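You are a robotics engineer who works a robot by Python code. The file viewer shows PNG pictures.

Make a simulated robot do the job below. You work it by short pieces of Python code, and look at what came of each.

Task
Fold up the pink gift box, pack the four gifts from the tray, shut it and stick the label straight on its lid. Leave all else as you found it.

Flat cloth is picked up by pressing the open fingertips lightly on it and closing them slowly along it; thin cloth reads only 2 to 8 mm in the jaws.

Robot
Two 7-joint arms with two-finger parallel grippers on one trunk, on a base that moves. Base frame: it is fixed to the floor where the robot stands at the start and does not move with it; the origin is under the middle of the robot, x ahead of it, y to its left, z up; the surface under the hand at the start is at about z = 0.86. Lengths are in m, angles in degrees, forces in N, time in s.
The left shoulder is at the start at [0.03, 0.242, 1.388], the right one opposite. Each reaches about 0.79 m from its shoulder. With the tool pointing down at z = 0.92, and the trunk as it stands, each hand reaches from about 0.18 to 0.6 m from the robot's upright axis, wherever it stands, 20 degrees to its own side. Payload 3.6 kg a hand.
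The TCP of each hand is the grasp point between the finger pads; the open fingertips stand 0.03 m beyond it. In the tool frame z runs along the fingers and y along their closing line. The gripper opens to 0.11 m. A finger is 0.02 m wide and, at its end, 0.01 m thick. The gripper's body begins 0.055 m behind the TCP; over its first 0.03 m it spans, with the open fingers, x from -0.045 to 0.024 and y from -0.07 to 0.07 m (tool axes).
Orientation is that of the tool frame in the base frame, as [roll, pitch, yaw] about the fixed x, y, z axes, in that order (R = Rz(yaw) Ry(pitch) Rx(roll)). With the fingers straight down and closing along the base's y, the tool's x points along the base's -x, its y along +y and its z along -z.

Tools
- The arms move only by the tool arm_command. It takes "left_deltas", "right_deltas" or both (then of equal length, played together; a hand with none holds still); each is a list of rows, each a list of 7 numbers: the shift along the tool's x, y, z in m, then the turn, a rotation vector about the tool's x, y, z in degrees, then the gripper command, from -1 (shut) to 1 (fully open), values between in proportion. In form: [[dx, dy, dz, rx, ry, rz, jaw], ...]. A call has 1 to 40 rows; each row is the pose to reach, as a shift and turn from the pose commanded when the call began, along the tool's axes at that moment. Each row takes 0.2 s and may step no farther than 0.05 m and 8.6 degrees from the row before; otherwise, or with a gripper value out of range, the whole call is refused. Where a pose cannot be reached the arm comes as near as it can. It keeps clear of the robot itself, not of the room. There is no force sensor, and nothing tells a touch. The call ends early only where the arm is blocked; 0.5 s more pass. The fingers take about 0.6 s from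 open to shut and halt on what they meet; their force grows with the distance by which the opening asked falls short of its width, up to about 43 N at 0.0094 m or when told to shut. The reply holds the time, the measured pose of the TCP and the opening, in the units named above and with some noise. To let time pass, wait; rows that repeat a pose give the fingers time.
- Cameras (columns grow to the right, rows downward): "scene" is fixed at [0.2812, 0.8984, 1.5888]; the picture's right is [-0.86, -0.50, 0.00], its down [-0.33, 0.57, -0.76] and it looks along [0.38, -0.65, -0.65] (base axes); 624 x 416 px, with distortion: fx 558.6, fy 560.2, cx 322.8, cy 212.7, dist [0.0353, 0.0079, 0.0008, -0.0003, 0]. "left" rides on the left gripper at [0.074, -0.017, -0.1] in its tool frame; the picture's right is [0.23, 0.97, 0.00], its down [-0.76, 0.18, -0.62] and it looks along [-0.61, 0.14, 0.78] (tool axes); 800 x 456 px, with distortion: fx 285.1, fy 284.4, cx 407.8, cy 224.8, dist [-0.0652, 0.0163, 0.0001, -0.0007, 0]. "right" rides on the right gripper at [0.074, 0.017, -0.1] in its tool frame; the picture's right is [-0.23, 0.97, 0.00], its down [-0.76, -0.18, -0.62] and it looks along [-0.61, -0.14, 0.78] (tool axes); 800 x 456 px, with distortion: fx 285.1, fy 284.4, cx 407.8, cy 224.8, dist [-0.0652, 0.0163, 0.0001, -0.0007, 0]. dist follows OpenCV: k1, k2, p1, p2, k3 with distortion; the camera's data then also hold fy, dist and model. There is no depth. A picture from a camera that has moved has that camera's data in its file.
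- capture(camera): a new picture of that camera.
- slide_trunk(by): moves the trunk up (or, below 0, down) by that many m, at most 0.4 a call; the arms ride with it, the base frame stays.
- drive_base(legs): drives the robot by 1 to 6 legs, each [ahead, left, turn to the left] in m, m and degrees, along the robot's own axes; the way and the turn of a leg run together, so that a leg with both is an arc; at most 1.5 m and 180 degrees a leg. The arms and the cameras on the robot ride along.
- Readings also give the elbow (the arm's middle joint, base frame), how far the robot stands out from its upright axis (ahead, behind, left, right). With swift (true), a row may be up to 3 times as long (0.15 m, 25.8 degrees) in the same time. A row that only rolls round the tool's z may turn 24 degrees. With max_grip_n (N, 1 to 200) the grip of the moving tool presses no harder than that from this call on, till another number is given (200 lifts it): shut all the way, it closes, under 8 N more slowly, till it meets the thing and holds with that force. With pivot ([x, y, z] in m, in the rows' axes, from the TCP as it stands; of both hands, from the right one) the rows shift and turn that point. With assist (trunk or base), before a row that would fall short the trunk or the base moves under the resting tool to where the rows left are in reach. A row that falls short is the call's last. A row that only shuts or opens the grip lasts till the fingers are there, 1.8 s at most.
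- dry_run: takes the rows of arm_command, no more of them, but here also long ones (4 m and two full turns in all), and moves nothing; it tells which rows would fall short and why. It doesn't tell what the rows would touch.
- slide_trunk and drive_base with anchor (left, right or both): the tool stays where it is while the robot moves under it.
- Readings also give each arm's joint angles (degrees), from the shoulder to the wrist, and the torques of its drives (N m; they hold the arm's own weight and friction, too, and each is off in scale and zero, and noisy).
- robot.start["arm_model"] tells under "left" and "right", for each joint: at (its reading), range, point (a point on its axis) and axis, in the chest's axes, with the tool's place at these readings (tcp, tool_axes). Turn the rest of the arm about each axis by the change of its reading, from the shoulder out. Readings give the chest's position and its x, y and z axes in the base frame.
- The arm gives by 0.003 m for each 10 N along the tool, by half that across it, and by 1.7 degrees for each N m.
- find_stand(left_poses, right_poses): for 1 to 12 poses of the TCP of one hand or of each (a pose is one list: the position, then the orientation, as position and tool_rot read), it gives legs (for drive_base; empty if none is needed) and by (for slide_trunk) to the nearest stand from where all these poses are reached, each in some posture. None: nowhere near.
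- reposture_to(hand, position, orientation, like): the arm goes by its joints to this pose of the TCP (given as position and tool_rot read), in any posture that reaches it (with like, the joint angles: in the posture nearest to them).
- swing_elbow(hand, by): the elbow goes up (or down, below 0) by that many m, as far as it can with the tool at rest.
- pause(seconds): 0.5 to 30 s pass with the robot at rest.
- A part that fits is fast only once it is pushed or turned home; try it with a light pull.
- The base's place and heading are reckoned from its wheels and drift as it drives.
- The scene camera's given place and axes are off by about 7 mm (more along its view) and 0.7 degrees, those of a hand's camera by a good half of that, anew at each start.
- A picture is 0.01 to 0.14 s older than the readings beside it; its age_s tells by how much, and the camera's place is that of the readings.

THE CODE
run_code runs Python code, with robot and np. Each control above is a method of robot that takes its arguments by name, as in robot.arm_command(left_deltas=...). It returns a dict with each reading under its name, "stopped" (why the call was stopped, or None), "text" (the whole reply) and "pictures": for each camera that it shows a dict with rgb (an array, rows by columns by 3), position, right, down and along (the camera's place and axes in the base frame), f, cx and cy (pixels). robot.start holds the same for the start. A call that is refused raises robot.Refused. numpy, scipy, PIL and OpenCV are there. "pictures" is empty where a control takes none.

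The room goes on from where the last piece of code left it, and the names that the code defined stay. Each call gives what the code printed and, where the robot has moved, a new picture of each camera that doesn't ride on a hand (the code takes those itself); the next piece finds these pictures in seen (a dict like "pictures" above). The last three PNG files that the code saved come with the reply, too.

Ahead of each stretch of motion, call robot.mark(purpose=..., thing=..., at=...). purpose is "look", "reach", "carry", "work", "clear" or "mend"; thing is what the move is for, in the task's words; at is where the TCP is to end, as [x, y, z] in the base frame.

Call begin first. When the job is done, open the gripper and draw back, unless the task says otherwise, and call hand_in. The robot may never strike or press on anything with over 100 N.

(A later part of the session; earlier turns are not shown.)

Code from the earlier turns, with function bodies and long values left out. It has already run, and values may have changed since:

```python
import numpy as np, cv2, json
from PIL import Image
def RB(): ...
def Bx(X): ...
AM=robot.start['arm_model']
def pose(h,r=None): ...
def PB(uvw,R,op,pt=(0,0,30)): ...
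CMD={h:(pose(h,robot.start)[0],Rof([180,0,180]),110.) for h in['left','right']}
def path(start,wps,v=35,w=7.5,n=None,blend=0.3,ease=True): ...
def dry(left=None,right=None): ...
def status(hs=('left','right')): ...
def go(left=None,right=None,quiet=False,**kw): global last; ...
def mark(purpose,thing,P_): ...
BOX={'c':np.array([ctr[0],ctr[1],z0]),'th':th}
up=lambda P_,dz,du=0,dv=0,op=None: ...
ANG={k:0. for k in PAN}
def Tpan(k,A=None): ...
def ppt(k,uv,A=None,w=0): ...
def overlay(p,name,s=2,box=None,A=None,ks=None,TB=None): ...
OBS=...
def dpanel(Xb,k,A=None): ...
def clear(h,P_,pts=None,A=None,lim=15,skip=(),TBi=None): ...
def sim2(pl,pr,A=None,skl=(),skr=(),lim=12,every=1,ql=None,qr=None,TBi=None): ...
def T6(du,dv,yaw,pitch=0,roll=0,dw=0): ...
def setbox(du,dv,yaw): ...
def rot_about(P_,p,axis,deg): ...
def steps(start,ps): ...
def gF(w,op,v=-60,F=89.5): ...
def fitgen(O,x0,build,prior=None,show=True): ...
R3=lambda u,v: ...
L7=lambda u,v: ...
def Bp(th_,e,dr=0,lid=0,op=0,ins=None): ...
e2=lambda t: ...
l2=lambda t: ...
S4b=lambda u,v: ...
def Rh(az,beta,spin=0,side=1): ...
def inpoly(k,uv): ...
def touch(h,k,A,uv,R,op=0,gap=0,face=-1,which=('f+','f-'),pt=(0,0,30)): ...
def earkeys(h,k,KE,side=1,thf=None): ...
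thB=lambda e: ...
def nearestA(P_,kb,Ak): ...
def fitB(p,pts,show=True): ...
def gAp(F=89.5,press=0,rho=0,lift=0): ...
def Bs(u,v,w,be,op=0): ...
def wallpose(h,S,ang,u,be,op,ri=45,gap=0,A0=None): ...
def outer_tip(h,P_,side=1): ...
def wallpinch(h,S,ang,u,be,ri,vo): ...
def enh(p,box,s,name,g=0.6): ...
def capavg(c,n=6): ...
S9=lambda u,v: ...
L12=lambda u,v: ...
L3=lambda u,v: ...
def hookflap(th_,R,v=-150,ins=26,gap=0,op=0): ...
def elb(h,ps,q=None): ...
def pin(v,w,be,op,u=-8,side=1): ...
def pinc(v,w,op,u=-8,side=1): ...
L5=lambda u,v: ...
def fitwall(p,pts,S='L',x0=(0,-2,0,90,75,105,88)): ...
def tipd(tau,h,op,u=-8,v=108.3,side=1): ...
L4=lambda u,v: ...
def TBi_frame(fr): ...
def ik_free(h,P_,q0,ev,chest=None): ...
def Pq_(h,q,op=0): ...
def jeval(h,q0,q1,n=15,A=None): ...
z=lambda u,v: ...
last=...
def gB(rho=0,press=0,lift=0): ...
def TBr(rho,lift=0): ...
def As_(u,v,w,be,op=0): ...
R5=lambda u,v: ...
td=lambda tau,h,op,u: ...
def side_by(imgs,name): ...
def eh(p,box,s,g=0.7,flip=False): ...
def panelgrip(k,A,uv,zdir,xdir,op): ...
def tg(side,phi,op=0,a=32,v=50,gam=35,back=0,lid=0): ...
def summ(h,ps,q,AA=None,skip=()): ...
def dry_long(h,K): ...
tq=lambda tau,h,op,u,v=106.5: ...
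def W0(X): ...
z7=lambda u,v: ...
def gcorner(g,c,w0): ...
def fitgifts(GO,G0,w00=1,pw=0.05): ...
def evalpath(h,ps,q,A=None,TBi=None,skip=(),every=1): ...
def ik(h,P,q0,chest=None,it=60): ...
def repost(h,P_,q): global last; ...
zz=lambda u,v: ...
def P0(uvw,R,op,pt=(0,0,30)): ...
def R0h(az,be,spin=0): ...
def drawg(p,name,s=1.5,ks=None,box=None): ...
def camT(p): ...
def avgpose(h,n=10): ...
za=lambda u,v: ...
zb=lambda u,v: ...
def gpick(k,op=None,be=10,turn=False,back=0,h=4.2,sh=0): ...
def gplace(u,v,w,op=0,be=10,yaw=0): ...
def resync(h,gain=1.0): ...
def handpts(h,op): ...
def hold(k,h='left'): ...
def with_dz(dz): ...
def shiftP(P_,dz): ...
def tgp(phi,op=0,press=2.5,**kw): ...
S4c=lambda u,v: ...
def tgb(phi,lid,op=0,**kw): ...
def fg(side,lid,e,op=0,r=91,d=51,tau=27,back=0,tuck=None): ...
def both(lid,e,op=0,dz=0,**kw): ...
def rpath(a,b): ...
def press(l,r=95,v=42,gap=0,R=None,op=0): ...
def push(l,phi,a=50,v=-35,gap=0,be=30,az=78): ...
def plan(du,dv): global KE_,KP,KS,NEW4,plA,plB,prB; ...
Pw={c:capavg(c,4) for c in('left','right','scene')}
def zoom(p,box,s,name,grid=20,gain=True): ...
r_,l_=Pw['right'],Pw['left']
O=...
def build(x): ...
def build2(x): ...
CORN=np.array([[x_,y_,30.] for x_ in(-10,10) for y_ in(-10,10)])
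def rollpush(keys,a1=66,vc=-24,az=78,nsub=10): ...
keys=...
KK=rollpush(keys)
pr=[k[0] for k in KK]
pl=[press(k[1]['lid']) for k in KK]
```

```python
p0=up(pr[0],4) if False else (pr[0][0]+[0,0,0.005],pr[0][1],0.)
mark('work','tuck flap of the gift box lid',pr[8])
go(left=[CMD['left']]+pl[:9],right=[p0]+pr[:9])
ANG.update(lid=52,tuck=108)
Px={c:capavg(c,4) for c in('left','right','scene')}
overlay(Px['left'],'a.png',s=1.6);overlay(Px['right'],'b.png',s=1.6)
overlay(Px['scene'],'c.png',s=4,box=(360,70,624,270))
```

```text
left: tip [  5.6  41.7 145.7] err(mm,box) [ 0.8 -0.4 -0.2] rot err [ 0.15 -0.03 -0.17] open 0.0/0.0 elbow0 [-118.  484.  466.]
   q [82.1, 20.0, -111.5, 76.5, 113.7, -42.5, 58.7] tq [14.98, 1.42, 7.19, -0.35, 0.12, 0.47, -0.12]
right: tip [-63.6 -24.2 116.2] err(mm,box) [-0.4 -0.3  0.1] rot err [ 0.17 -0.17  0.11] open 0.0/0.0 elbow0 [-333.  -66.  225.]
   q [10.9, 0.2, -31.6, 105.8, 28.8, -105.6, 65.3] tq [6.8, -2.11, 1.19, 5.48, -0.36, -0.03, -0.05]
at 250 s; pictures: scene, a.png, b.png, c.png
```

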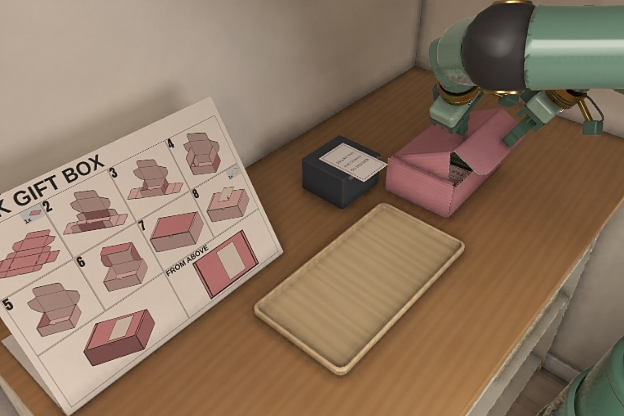

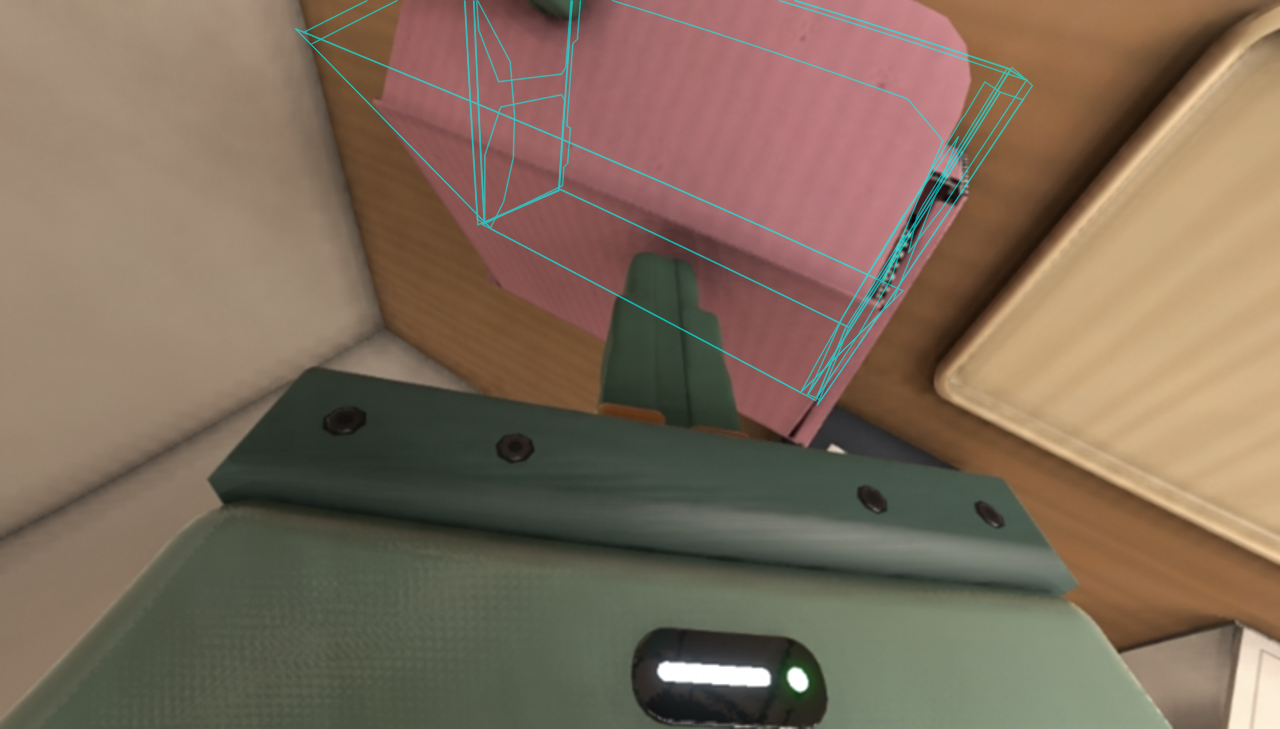

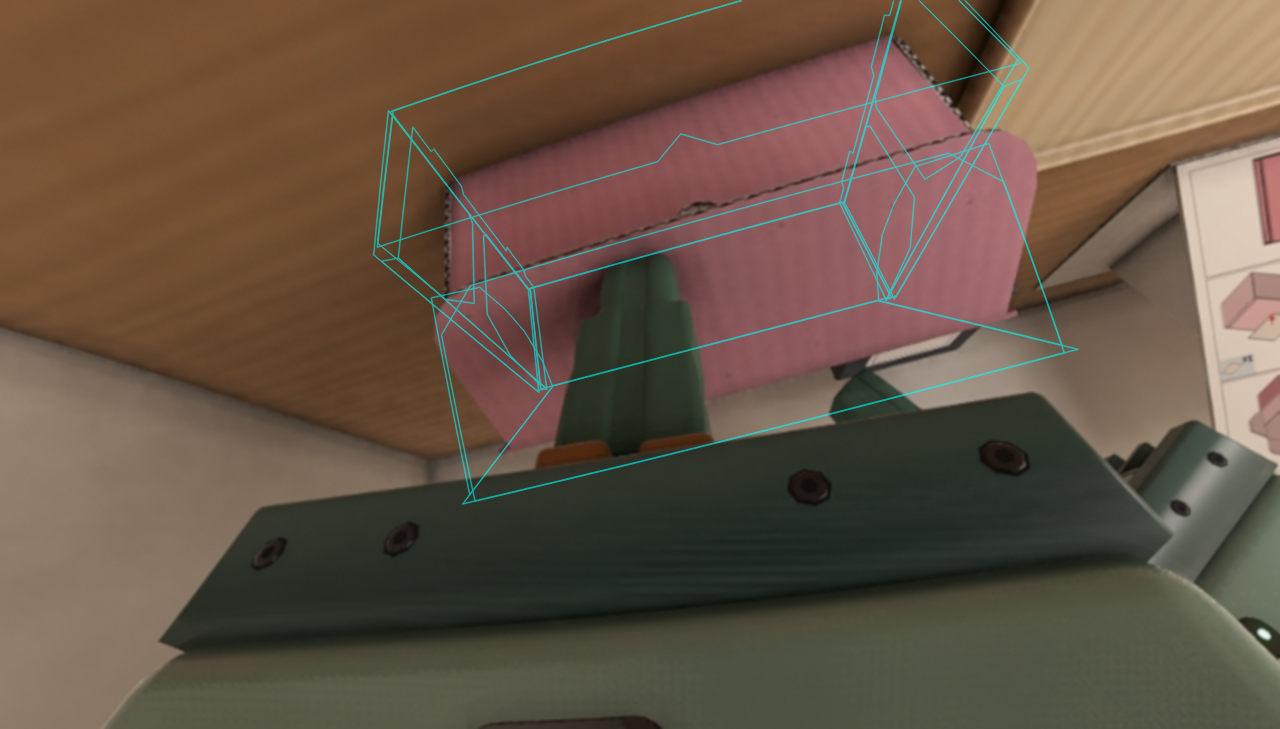

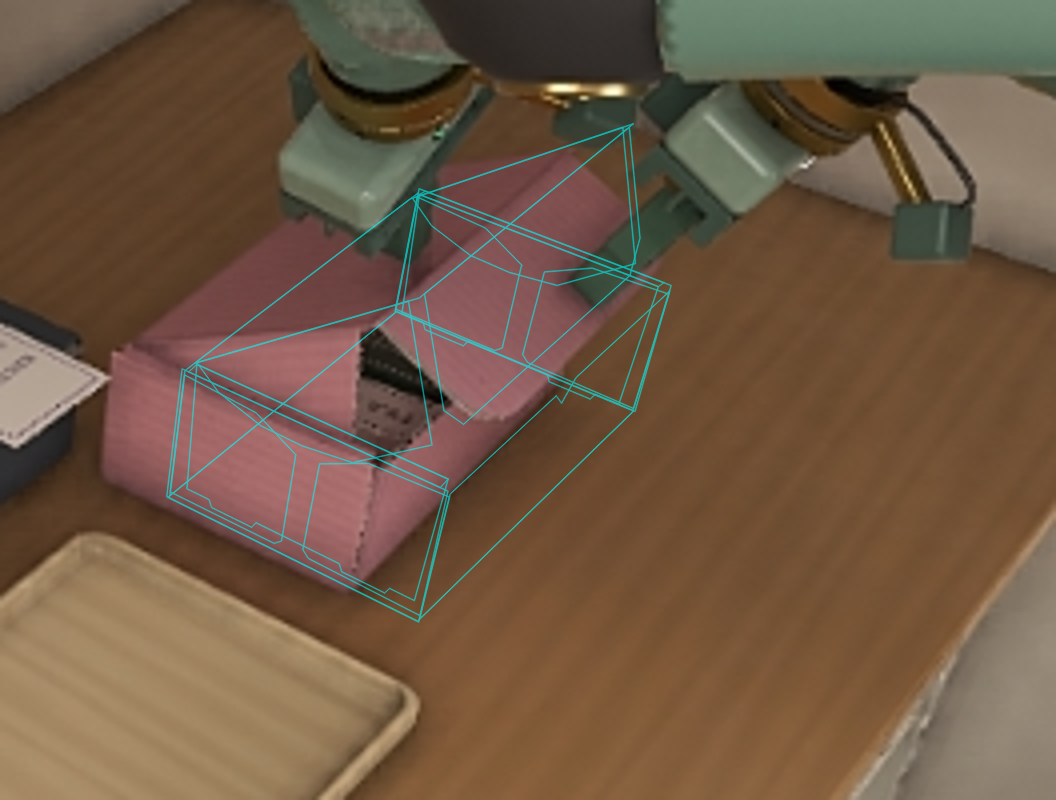

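```python
zoom(Px['right'],(250,0,680,300),3.4,'a.png');zoom(Px['left'],(210,0,640,300),3.4,'b.png');zoom(Px['scene'],(360,90,560,230),6,'c.png')
```

```text
at 250 s; pictures: a.png, b.png, c.png
```

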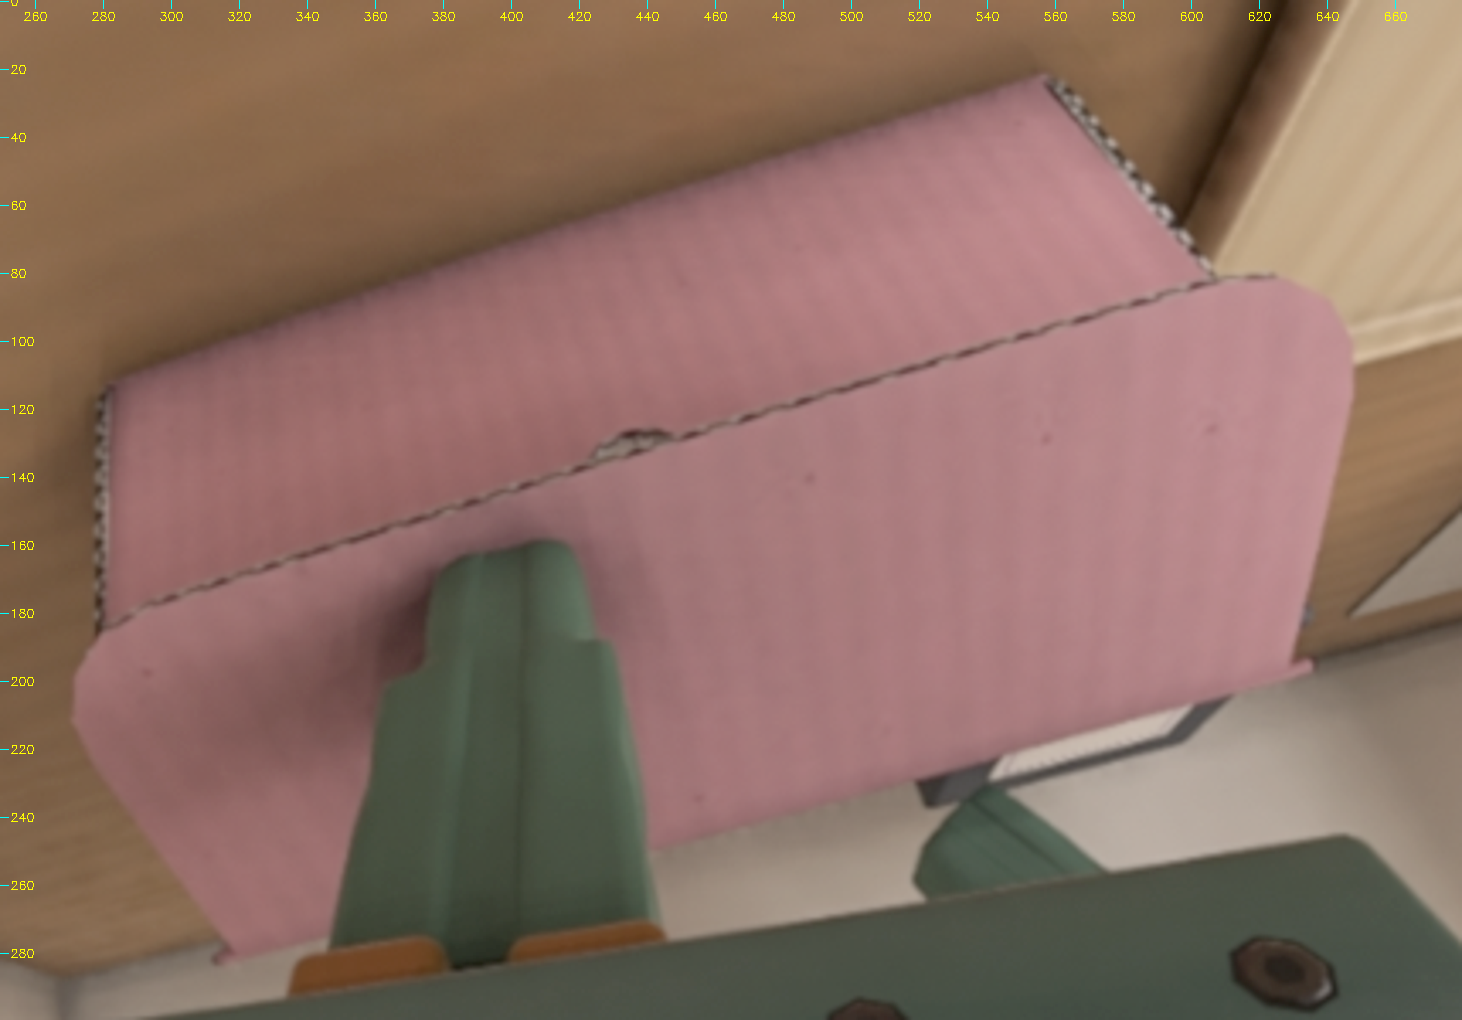

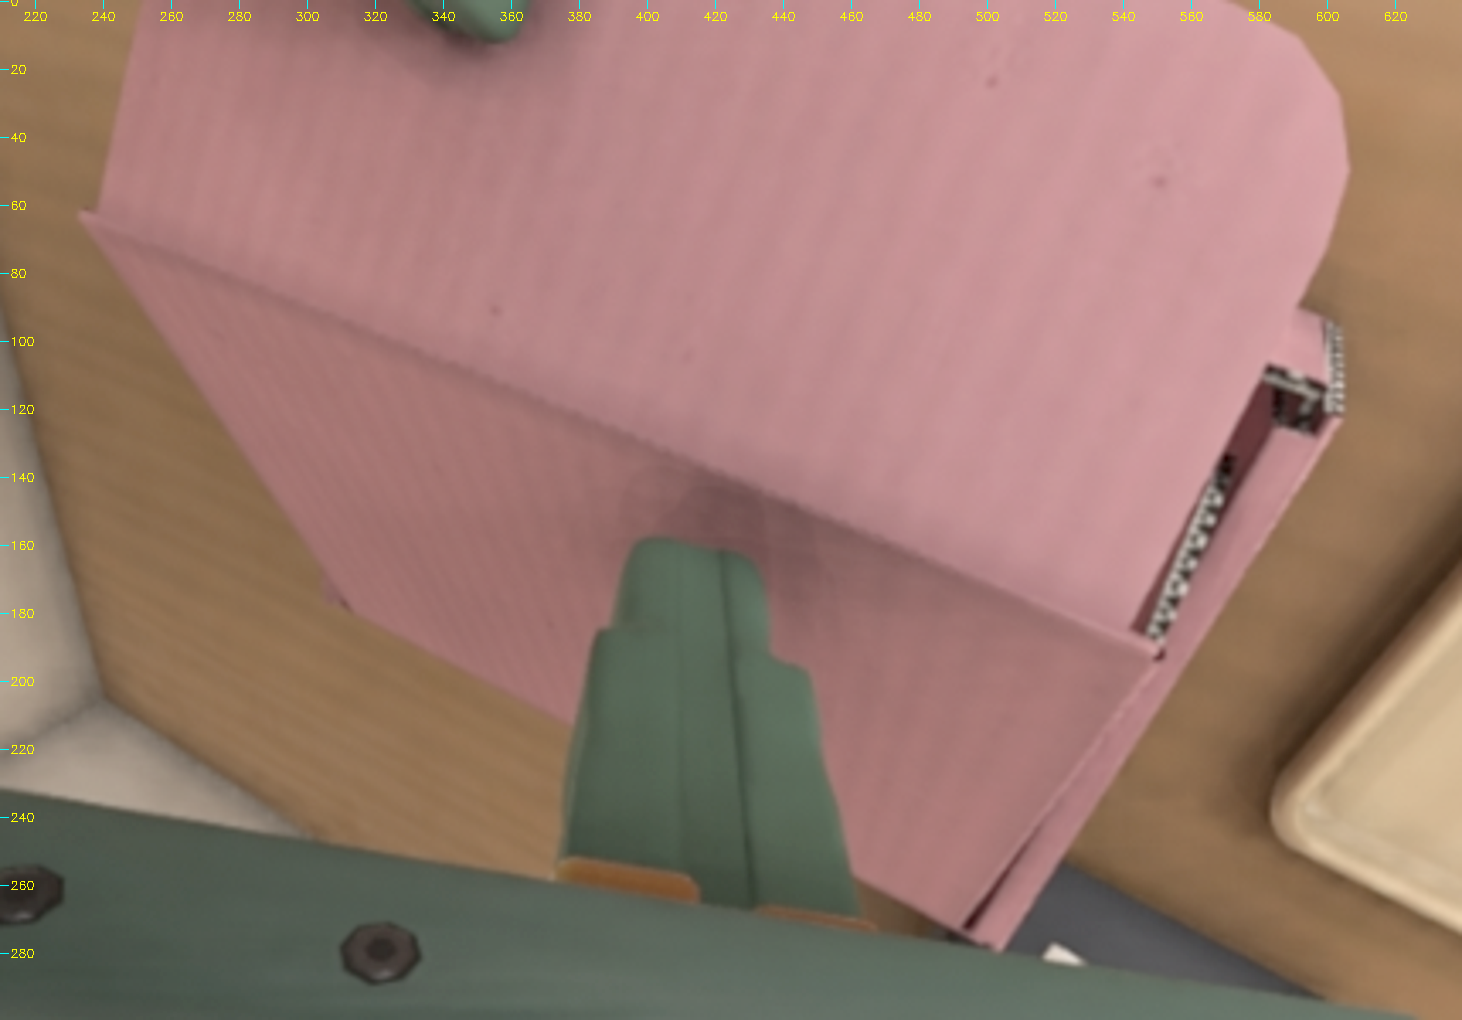

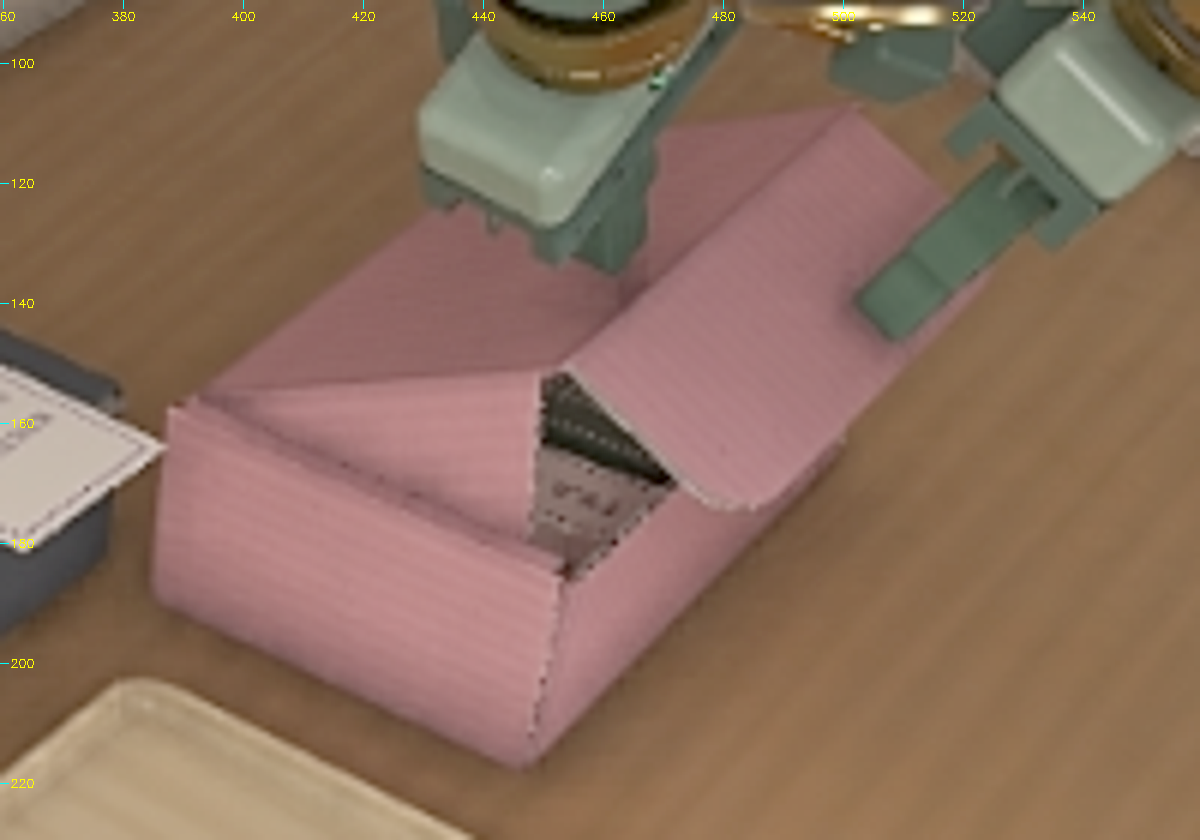

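```python
r_,l_=Px['right'],Px['left']
O=[(r_,'base',(-73,-113,-1),(279.5,112.5)),(r_,'base',(-73,113,-1),(560,22)),(r_,'lid',(287,-102.5,-1),(313.5,282)),(r_,'lid',(287,102.5,-1),(635.5,195.5)),
   (r_,'tuck',(359,-79,-2),(293,179)),(r_,'tuck',(359,79,-2),(606,82)),
   (l_,'lid',(287,-102.5,-1),(233,62.5)),(l_,'lid',(287,102.5,-1),(551,192)),(l_,'lid',(150,-102.5,-1),(311,177)),(l_,'lid',(150,102.5,-1),(491,274)),(l_,'F',(-149,111),(597,116.5)),(l_,'oL',(73,192,-1),(503,279))]
x=fitgen(O,[35,0,0,60,80],build)
x2=fitgen(O,[35,0,0,60,80,89,90,0],build2)
A_,T_=build(x)
overlay(Px['left'],'a.png',s=1.6,A=A_,TB=T_);overlay(Px['right'],'b.png',s=1.6,A=A_,TB=T_)
overlay(Px['scene'],'c.png',s=4,box=(340,70,604,270),A=A_,TB=T_)
print('tuck tip',ppt('tuck',(359,0),A_,-2.2).round(1),'crease',ppt('tuck',(287,0),A_,-2.2).round(1))
```

```text
[37.4  4.   2.3 63.5 58.5] res [-1.9 -0.7 -1.6 -3.2 -0.5  1.7 -2.1  1.7 -4.7 -2.7  0.5 -3.3  1.6  3.2
 -1.7  4.3  1.4  3.  -0.3  0.   3.4  0.4 -1.4  2.5]
[38.5  4.1  2.4 61.4 59.7 88.9 91.6 -0.3] res [-1.   0.2 -2.2 -2.1 -0.7  2.5 -0.8  2.  -4.9 -2.7  0.5 -3.8  0.5  2.7
 -1.   3.7  1.7  2.3  0.6 -1.   2.6  1.6 -1.5  3. ]
tuck tip [[-113.3    0.   102.5]] crease [[-52.3   0.  140.6]]
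at 250 s; pictures: a.png, b.png, c.png
```

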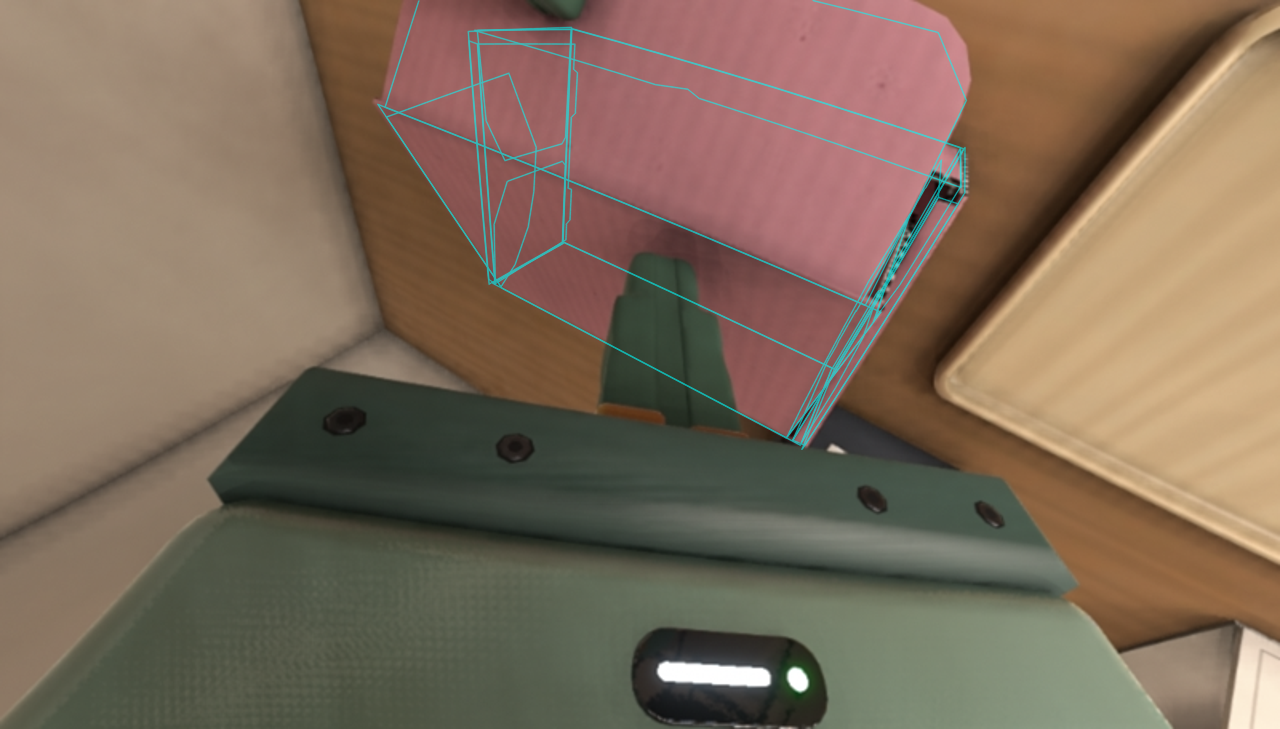

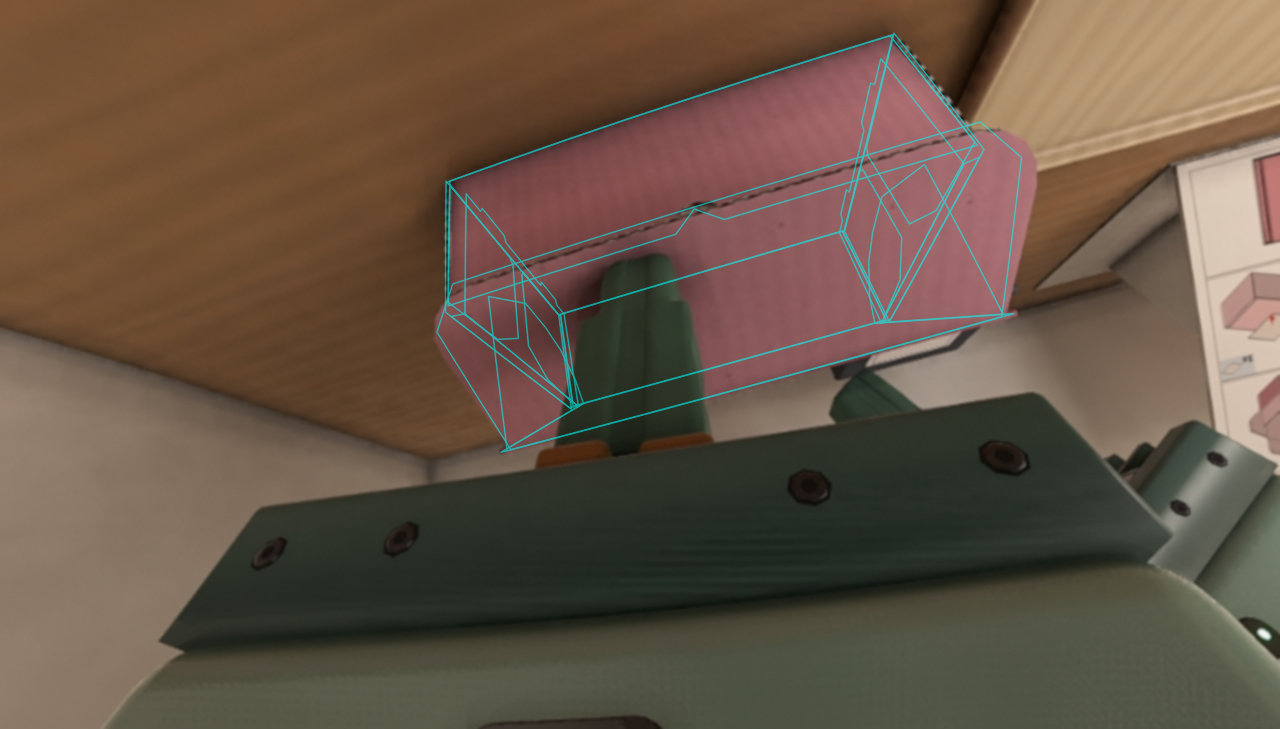

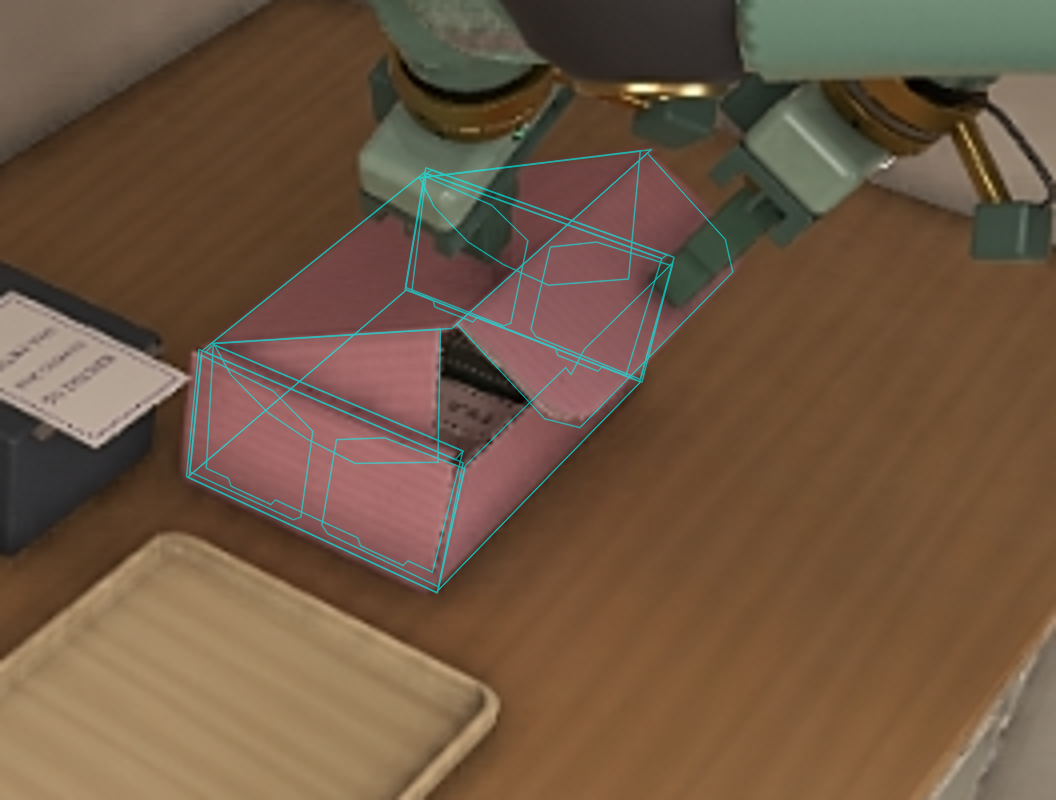

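```python
OLD5=dict(BOX)
setbox(37.8,4,2.3);ANG.update(lid=62.5,tuck=59,B=90.5);NEW5=dict(BOX)
status()
print(OBS)
def stoppose(R,op,v=0,w=60,gap=0,A=None):
    lo,hi=70.,130.
    for _ in range(14):
        m=(lo+hi)/2;P_=PB([m,v,w],R,op);D=handpts('left',op)
        d=min(dpanel(Bx(P_[0]+D[k]@R.T/1000),o,A).min() for k in('f+','f-') for o in('B','lid'))
        if d<gap+0.01: lo=m
        else: hi=m
    return PB([hi,v,w],R,op)
A55=dict(ANG,lid=55,tuck=108)
for az,be in((12,30),(12,22),(25,25),(25,32),(40,20),(40,28),(60,15),(60,22),(90,12)):
  for op in(0,70):
    R=Rh(az,be,90-az,1);P_=stoppose(R,op,v=5)
    q,e,pts=ik('left',P_,np.array(last['left_joint angles'],float))
    rg=np.array(AM['left']['range']);mg=np.minimum(q-rg[:,0],rg[:,1]-q)
    print(az,be,op,Bx(P_[0]+R@[0,0,.03]).round(0),f'e{e*1000:.0f} m{mg.min():.0f}j{mg.argmin()+1}',q.round(0),clear('left',P_,pts,A55,25))
```

```text
BOX in B0 [ 99.  131.7   0. ] 2.2
left: tip [-30.6  38.9 145.7] err(mm,box) [ 0.7 -0.4 -0.2] rot err [ 0.15 -0.04 -0.17] open 0.0/0.0 elbow0 [-118.  484.  466.]
   q [82.1, 20.0, -111.5, 76.5, 113.7, -42.5, 58.7] tq [14.98, 1.42, 7.19, -0.35, 0.12, 0.47, -0.12]
right: tip [-102.5  -24.1  116.2] err(mm,box) [-0.5 -0.3  0.1] rot err [ 0.16 -0.17  0.11] open 0.0/0.0 elbow0 [-333.  -66.  225.]
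   q [10.9, 0.2, -31.6, 105.8, 28.8, -105.6, 65.3] tq [6.8, -2.11, 1.19, 5.48, -0.36, -0.03, -0.05]
{'table': ((-204, 445), (-273, 1000), (-900, -2)), 'wall': ((-1500, 1000), (-500, -278), (-900, 1500)), 'tray': ((-52, 148), (288, 655), (-2, 15)), 'gifts': ((-15, 140), (325, 605), (0, 28)), 'disp': ((192, 304), (234, 360), (0, 75)), 'label': ((159, 277), (260, 341), (72, 78)), 'card': ((198, 400), (520, 950), (0, 300))}
12 30 0 [86.  5. 60.] e68 m6j4 [ 63. -10. -92.   8. 134. -62.  20.] {'f+:B': 0, 'f+:lid': 1, 'f-:B': 1, 'f-:lid': 1, 'body:B': 21, 'body:lid': 6, 'body:eBL': 23, 'body:oL': 19, 'body:bL': 15, 'body:iL': 17, 'body:dL': 7, 'cam:lid': 1, 'cam:tuck': 11}
12 30 70 [87.  5. 60.] e69 m6j4 [ 63. -10. -92.   8. 134. -62.  20.] {'f+:B': 0, 'f+:lid': 1, 'f-:B': 3, 'f-:lid': 3, 'body:B': 21, 'body:lid': 7, 'body:eBL': 23, 'body:oL': 19, 'body:bL': 15, 'body:iL': 17, 'body:dL': 8, 'cam:lid': 0, 'cam:tuck': 12}
12 22 0 [85.  5. 60.] e74 m6j4 [ 65. -12. -98.   8. 131. -65.  30.] {'f+:B': 0, 'f+:lid': 1, 'f-:B': 0, 'f-:lid': 1, 'body:lid': 17, 'body:dL': 19, 'cam:lid': 6, 'cam:tuck': 14}
12 22 70 [85.  5. 60.] e74 m6j4 [ 65. -12. -98.   8. 131. -65.  30.] {'f+:B': 0, 'f+:lid': 1, 'f-:B': 1, 'f-:lid': 2, 'body:lid': 17, 'body:dL': 19, 'cam:lid': 7, 'cam:tuck': 15}
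25 25 0 [87.  5. 60.] e59 m6j4 [ 64. -12. -97.   8. 126. -57.  26.] {'f+:B': 0, 'f+:lid': 1, 'f-:B': 1, 'f-:lid': 1, 'body:lid': 10, 'body:bL': 24, 'body:dL': 12, 'cam:lid': 0, 'cam:tuck': 5}
25 25 70 [89.  5. 60.] e60 m6j4 [ 64. -12. -97.   8. 126. -57.  26.] {'f+:B': 0, 'f+:lid': 1, 'f-:B': 3, 'f-:lid': 3, 'body:lid': 11, 'body:bL': 24, 'body:dL': 13, 'cam:lid': 0, 'cam:tuck': 6}
25 32 0 [89.  5. 60.] e50 m6j4 [ 62. -11. -90.   8. 127. -52.  17.] {'f+:B': 0, 'f+:lid': 0, 'f-:B': 1, 'f-:lid': 1, 'body:B': 20, 'body:lid': 2, 'body:eBL': 20, 'body:oL': 16, 'body:bL': 11, 'body:iL': 13, 'body:dL': 2, 'cam:lid': 1, 'cam:tuck': 0}
25 32 70 [91.  5. 60.] e53 m6j4 [ 62. -11. -90.   8. 127. -52.  17.] {'f+:B': 0, 'f+:lid': 0, 'f+:dL': 24, 'f-:B': 5, 'f-:lid': 6, 'body:B': 20, 'body:lid': 3, 'body:eBL': 20, 'body:oL': 16, 'body:bL': 11, 'body:iL': 13, 'body:dL': 3, 'cam:lid': 0, 'cam:tuck': 1}
40 20 0 [88.  5. 60.] e56 m6j4 [  65.  -15. -104.    8.  121.  -56.   35.] {'f+:B': 0, 'f+:lid': 0, 'f-:B': 0, 'f-:lid': 1, 'body:lid': 17, 'body:dL': 20, 'cam:lid': 0, 'cam:tuck': 1}
40 20 70 [89.  5. 60.] e58 m6j4 [  65.  -14. -104.    8.  121.  -56.   35.] {'f+:B': 0, 'f+:lid': 1, 'f-:B': 3, 'f-:lid': 3, 'body:lid': 17, 'body:dL': 21, 'cam:lid': 0, 'cam:tuck': 2}
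40 28 0 [90.  5. 60.] e39 m6j4 [ 63. -13. -98.   8. 118. -47.  26.] {'f+:B': 0, 'f+:lid': 1, 'f-:B': 1, 'f-:lid': 1, 'body:lid': 4, 'body:bL': 22, 'body:iL': 23, 'body:dL': 7, 'cam:lid': 0, 'cam:tuck': 0}
40 28 70 [92.  5. 60.] e42 m6j4 [ 63. -13. -98.   8. 118. -47.  26.] {'f+:B': 0, 'f+:lid': 1, 'f-:B': 5, 'f-:lid': 5, 'body:lid': 6, 'body:bL': 22, 'body:iL': 23, 'body:dL': 8, 'cam:lid': 0, 'cam:tuck': 0}
60 15 0 [87.  5. 60.] e63 m6j4 [  66.  -17. -110.    8.  118.  -60.   45.] {'f+:B': 0, 'f+:lid': 0, 'f-:B': 0, 'f-:lid': 0, 'body:lid': 25, 'cam:lid': 0, 'cam:tuck': 2}
60 15 70 [88.  5. 60.] e64 m6j4 [  66.  -17. -110.    8.  118.  -60.   45.] {'f+:B': 0, 'f+:lid': 1, 'f-:B': 2, 'f-:lid': 2, 'cam:lid': 0, 'cam:tuck': 2}
60 22 0 [90.  5. 60.] e44 m6j4 [  64.  -17. -109.    8.  112.  -50.   42.] {'f+:B': 0, 'f+:lid': 0, 'f-:B': 0, 'f-:lid': 1, 'body:lid': 15, 'body:dL': 21, 'cam:lid': 0, 'cam:tuck': 0}
60 22 70 [91.  5. 60.] e45 m6j4 [  64.  -16. -109.    8.  112.  -50.   42.] {'f+:B': 0, 'f+:lid': 0, 'f-:B': 2, 'f-:lid': 2, 'body:lid': 15, 'body:dL': 22, 'cam:lid': 0, 'cam:tuck': 0}
90 12 0 [87.  5. 60.] e74 m4j2 [  67.  -19. -114.    8.  117.  -67.   52.] {'f+:B': 0, 'f+:lid': 1, 'f-:B': 0, 'f-:lid': 1, 'cam:lid': 3, 'cam:tuck': 5}
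90 12 70 [87.  5. 60.] e74 m4j2 [  67.  -19. -114.    8.  117.  -67.   52.] {'f+:B': 0, 'f+:lid': 1, 'f-:B': 0, 'f-:lid': 1, 'cam:lid': 3, 'cam:tuck': 5}
at 250 s; pictures: none, as the robot has not moved
```

```python
RPN=Rh(0,24,90,1)
def pin(dv=0,dw=0,u=-10,ov=7.5):
    # wall's outer top edge (v=113,w=77.5) lies ov mm from the tip face's inner edge
    e=RB().T@RPN[:,1];e=e*np.sign(e[1])
    c=np.array([u,113,77.5])+e*(10-ov)
    return PB(c+[0,dv,dw],RPN,0)
print(Bx(pin()[0]+RPN@[0,0,.03]).round(1))
plP=path(CMD['left'],[PB([-26,85,154],Rh(7,28,83,1),0),PB([-14,126,140],RPN,0),pin(3,12)],v=28,w=8,blend=0.4)
print(steps(CMD['left'],plP).round(1).tolist());print(dry(left=plP+[pin()]))
sim2(plP+[pin()],None,A=ANG,lim=12)
# check how the left camera sees the wall now
overlay(Px['left'],'a.png',s=5,box=(460,60,640,300))
```

```text
[-10.  115.3  76.5]
[[12.5, 1.0], [22.7, 1.8], [22.6, 2.2], [22.6, 2.6], [21.9, 1.0], [22.8, 0.0], [9.1, 0.0]]
every row is in reach
 0 |L [-30  52 148] e0 dq2 m36j3 el491 {'f+:lid': 6, 'f-:lid': 10} |R [-102  -24  116] e0 dq0 m23j2 el-67 {'f+:tuck': 4, 'f-:tuck': 3} hh43
 1 |L [-27  74 152] e0 dq3 m36j3 el505 {'f+:lid': 10} |R [-102  -24  116] e0 dq0 m23j2 el-67 {'f+:tuck': 4, 'f-:tuck': 3} hh58
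 2 |L [-22  97 150] e0 dq4 m36j3 el513 {'f+:lid': 11} |R [-102  -24  116] e0 dq0 m23j2 el-67 {'f+:tuck': 4, 'f-:tuck': 3} hh72
 3 |L [-16 118 141] e0 dq4 m37j3 el513 {} |R [-102  -24  116] e0 dq0 m23j2 el-67 {'f+:tuck': 4, 'f-:tuck': 3} hh84
 4 |L [-12 123 120] e0 dq5 m37j3 el504 {'f-:lid': 11, 'f-:dL': 9} |R [-102  -24  116] e0 dq0 m23j2 el-67 {'f+:tuck': 4, 'f-:tuck': 3} hh86
 5 |L [-11 120  97] e0 dq5 m38j3 el492 {'f-:dL': 6} |R [-102  -24  116] e0 dq0 m23j2 el-67 {'f+:tuck': 4, 'f-:tuck': 3} hh86
 6 |L [-10 118  88] e0 dq2 m38j5 el487 {'f+:oL': 10, 'f+:bL': 9, 'f-:oL': 10, 'f-:bL': 9, 'f-:dL': 5} |R [-102  -24  116] e0 dq0 m23j2 el-67 {'f+:tuck': 4, 'f-:tuck': 3} hh88
 7 |L [-10 115  76] e0 dq3 m38j5 el479 {'f+:eFL': 9, 'f+:oL': 1, 'f+:bL': 4, 'f+:iL': 10, 'f+:dL': 11, 'f-:eFL': 9, 'f-:oL': 1, 'f-:bL': 0, 'f-:iL': 1, 'f-:dL': 2} |R [-102  -24  116] e0 dq0 m23j2 el-67 {'f+:tuck': 4, 'f-:tuck': 3} hh89
at 250 s; pictures: scene, a.png
```

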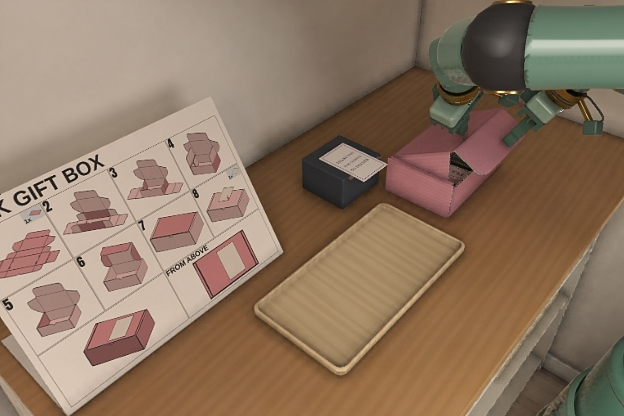

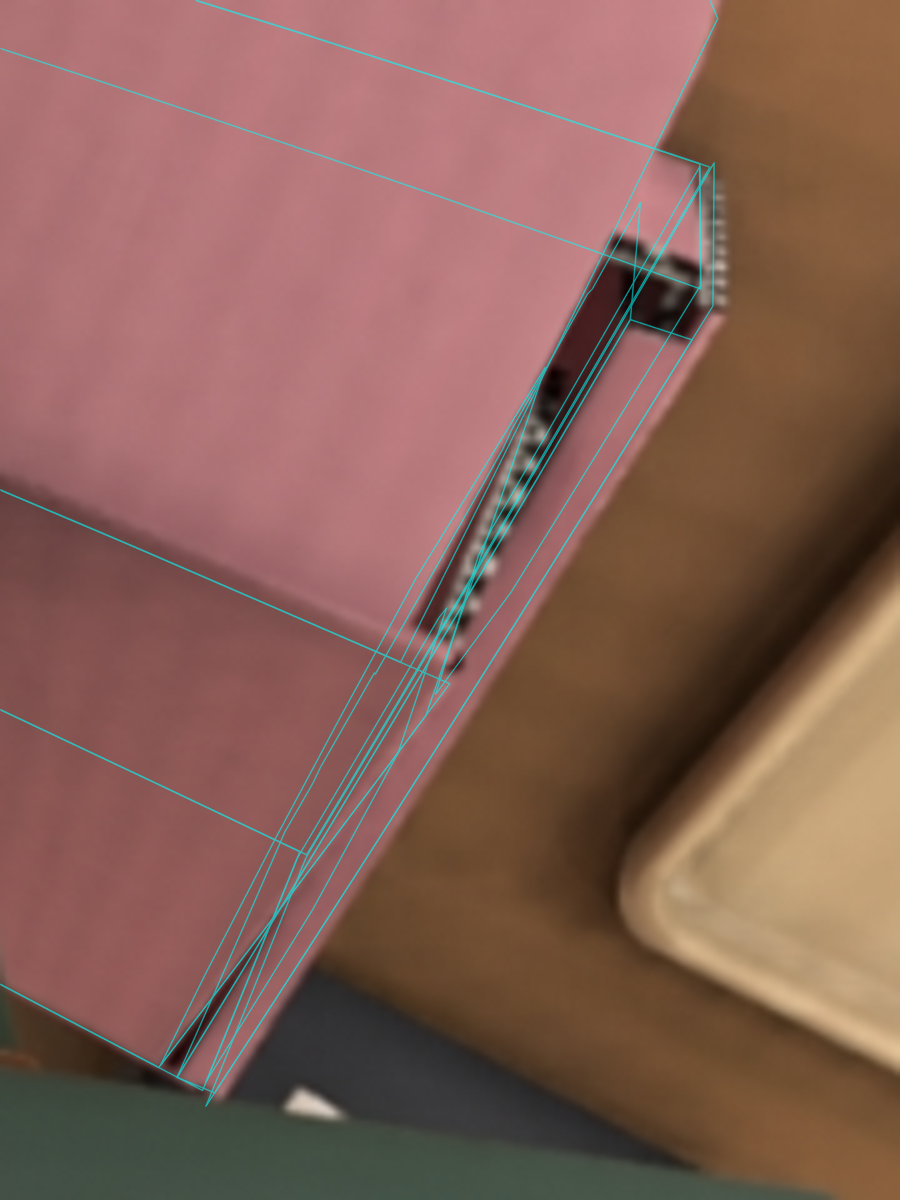

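```python
mark('mend','left side wall of the gift box (hold the sliding box)',pin())
go(left=plP)
Py={c:capavg(c,4) for c in('left','right')}
overlay(Py['left'],'a.png',s=3,box=(200,0,600,300));zoom(Py['left'],(320,60,520,260),5,'b.png')
t,R=pose('left');Rk=Bx(Py['left']['position']);print('cam',Rk.round(0))
```

```text
left: tip [ -9.6 117.3  87.8] err(mm,box) [ 0.3 -1.1 -0.7] rot err [ 0.2  -0.2  -0.11] open 0.0/0.0 elbow0 [-125.  486.  429.]
   q [74.8, 20.9, -108.4, 60.3, 125.3, -54.1, 44.8] tq [16.44, 3.11, 6.3, -0.66, 0.17, 0.33, -0.05]
cam [-80. 154. 216.]
at 252 s; pictures: scene, a.png, b.png
```

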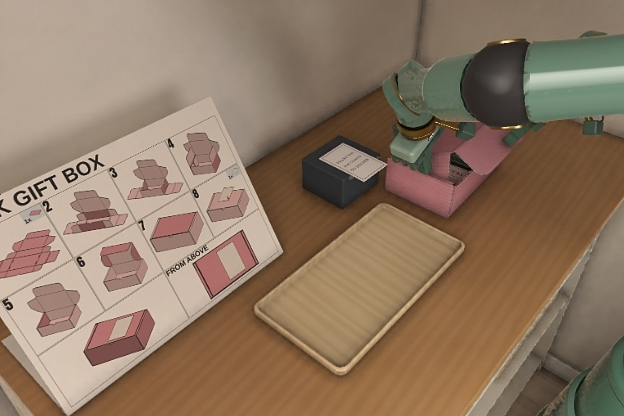

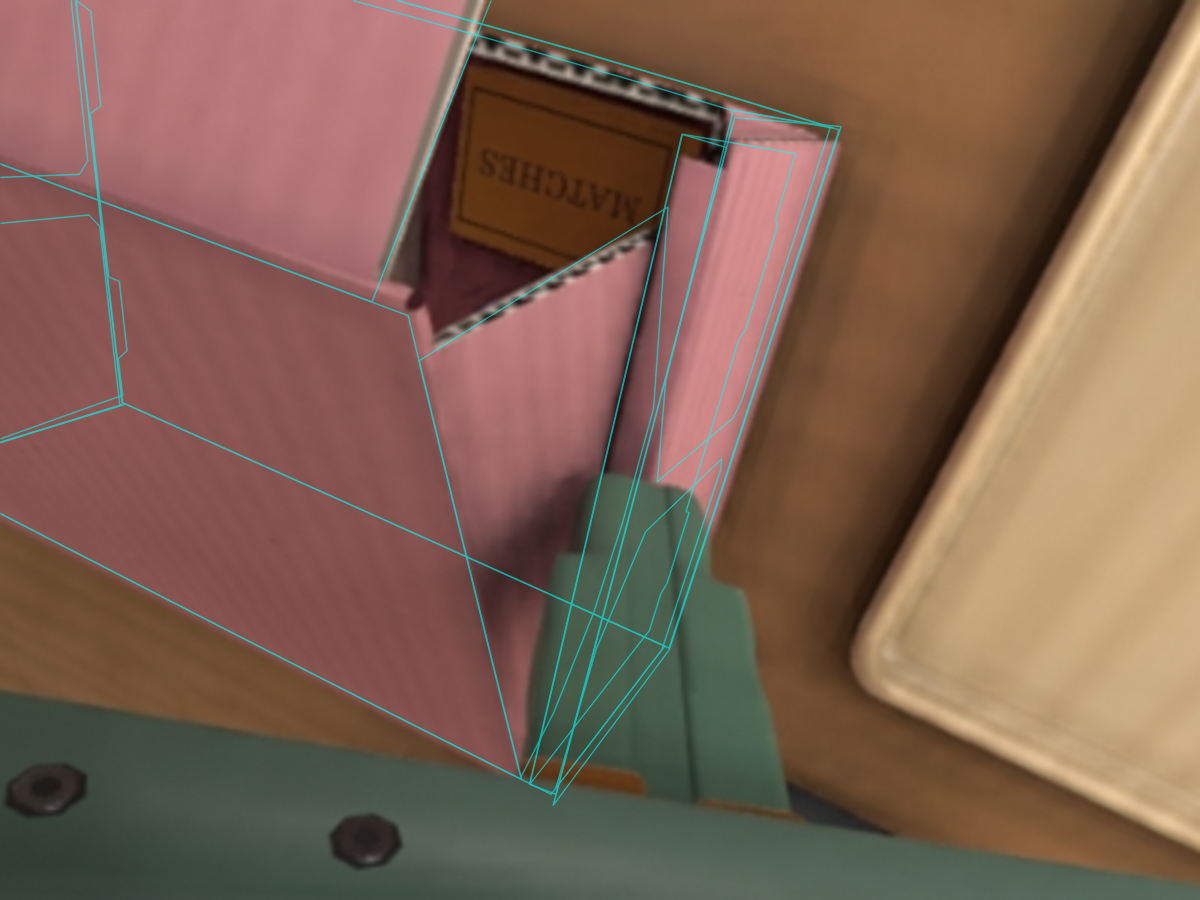

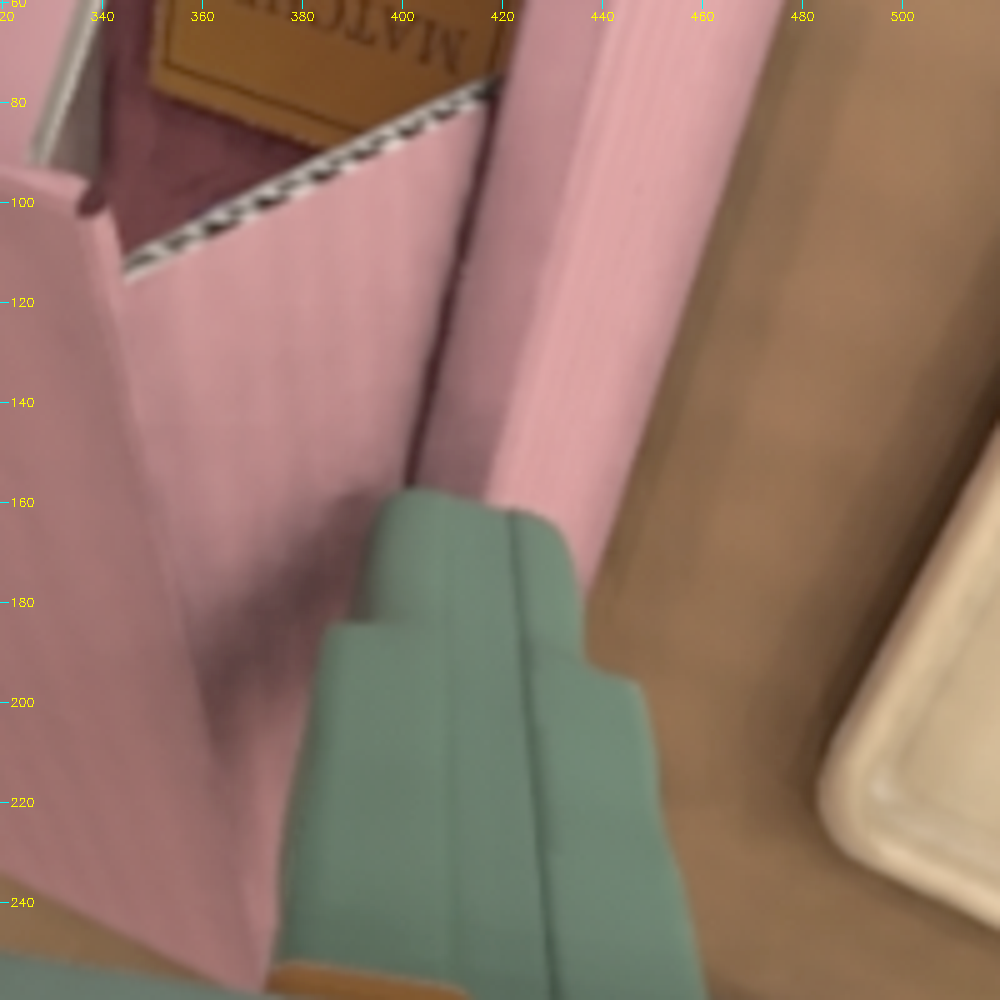

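```python
RR=CMD['right'][1]
def roll2(keys,start,R,nsub=10):
    out=[];K=np.array(keys,float);ts=np.linspace(0,len(K)-1,(len(K)-1)*nsub+1);stick=None
    for j,t in enumerate(ts):
        l,phi=[np.interp(t,np.arange(len(K)),K[:,i]) for i in range(2)]
        A=dict(ANG,lid=l,tuck=phi);Rk,tk=Tpan('tuck',A);Y=(CORN-[0,0,30])@(RB().T@R).T@Rk;i=Y[:,2].argmax()
        c=(start-tk)@Rk if stick is None else np.r_[stick[1]-Y[stick[0],:2],0]
        if stick is None: print('start gap',-2.2-(c+Y[i])[2])
        c[2]=-2.2-Y[i,2];stick=(i,(c+Y[i])[:2])
        if j%nsub==0: out.append((PB(Rk@c+tk,R,0),A,(stick[1]-[287,0]).round(1)))
    return out
tipR=Bx(CMD['right'][0]+RR@[0,0,.03])
K2=roll2([(62.5,59),(61,68),(59,78),(57,88),(55.5,98),(55,106),(55,110),(58,110),(61,109),(64,108),(66,107)],tipR,RR)
for P_,A,s in K2: print(A['lid'],A['tuck'],s,Bx(P_[0]+P_[1]@[0,0,.03]).round(1),'tuck tip',ppt('tuck',(359,0),A,-2.2).round(1))
pr=[k[0] for k in K2];print(dry(right=pr[1:]))
mark('mend','left side wall of the gift box (hold the sliding box)',pin(2,-7))
tq0=np.array(last['left_joint torques'])
go(left=[pin(1.5,3),pin(1.5,-3),pin(2.5,-7)])
Pz=capavg('left',3);overlay(Pz,'a.png',s=3,box=(200,0,600,300))
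```

```text
start gap 3.0016928340512044
62.5 59.0 [ 46.5 -34.4] [-100.5  -23.9  113.5] tuck tip [[-113.4    0.   103.6]]
61.0 68.0 [ 46.5 -34.4] [-95.5 -23.9 111.6] tuck tip [[-106.5    0.    99. ]]
59.0 78.0 [ 46.5 -34.4] [-88.9 -23.9 110.8] tuck tip [[-97.4   0.   95.7]]
57.0 88.0 [ 46.5 -34.4] [-81.5 -23.9 110.7] tuck tip [[-87.2   0.   93.3]]
55.5 98.0 [ 46.5 -34.4] [-73.7 -23.9 109.9] tuck tip [[-76.2   0.   90.6]]
55.0 106.0 [ 46.5 -34.4] [-67.5 -23.9 108.3] tuck tip [[-66.9   0.   87.8]]
55.0 110.0 [ 46.5 -34.4] [-64.5 -23.9 107.3] tuck tip [[-62.2   0.   86.2]]
58.0 110.0 [ 46.5 -34.4] [-66.  -23.9 100.6] tuck tip [[-62.4   0.   79.2]]
61.0 109.0 [ 46.5 -34.4] [-68.1 -23.9  94. ] tuck tip [[-63.6   0.   72.5]]
64.0 108.0 [ 44.6 -14.5] [-69.8 -23.9  87.2] tuck tip [[-64.4   0.   65.6]]
66.0 107.0 [ 44.6 -14.5] [-71.  -23.9  82.7] tuck tip [[-65.1   0.   61. ]]
every row is in reach
left: tip [-10.4 116.8  74.7] err(mm,box) [-0.4 -0.9  5.2] rot err [-0.1  -0.1  -0.01] open 0.0/0.0 elbow0 [-129.  479.  417.]
   q [72.6, 19.5, -107.1, 56.8, 125.6, -54.2, 42.3] tq [11.3, 3.8, 2.79, -1.51, -0.59, 0.0, -0.13]
at 253 s; pictures: scene, a.png
```

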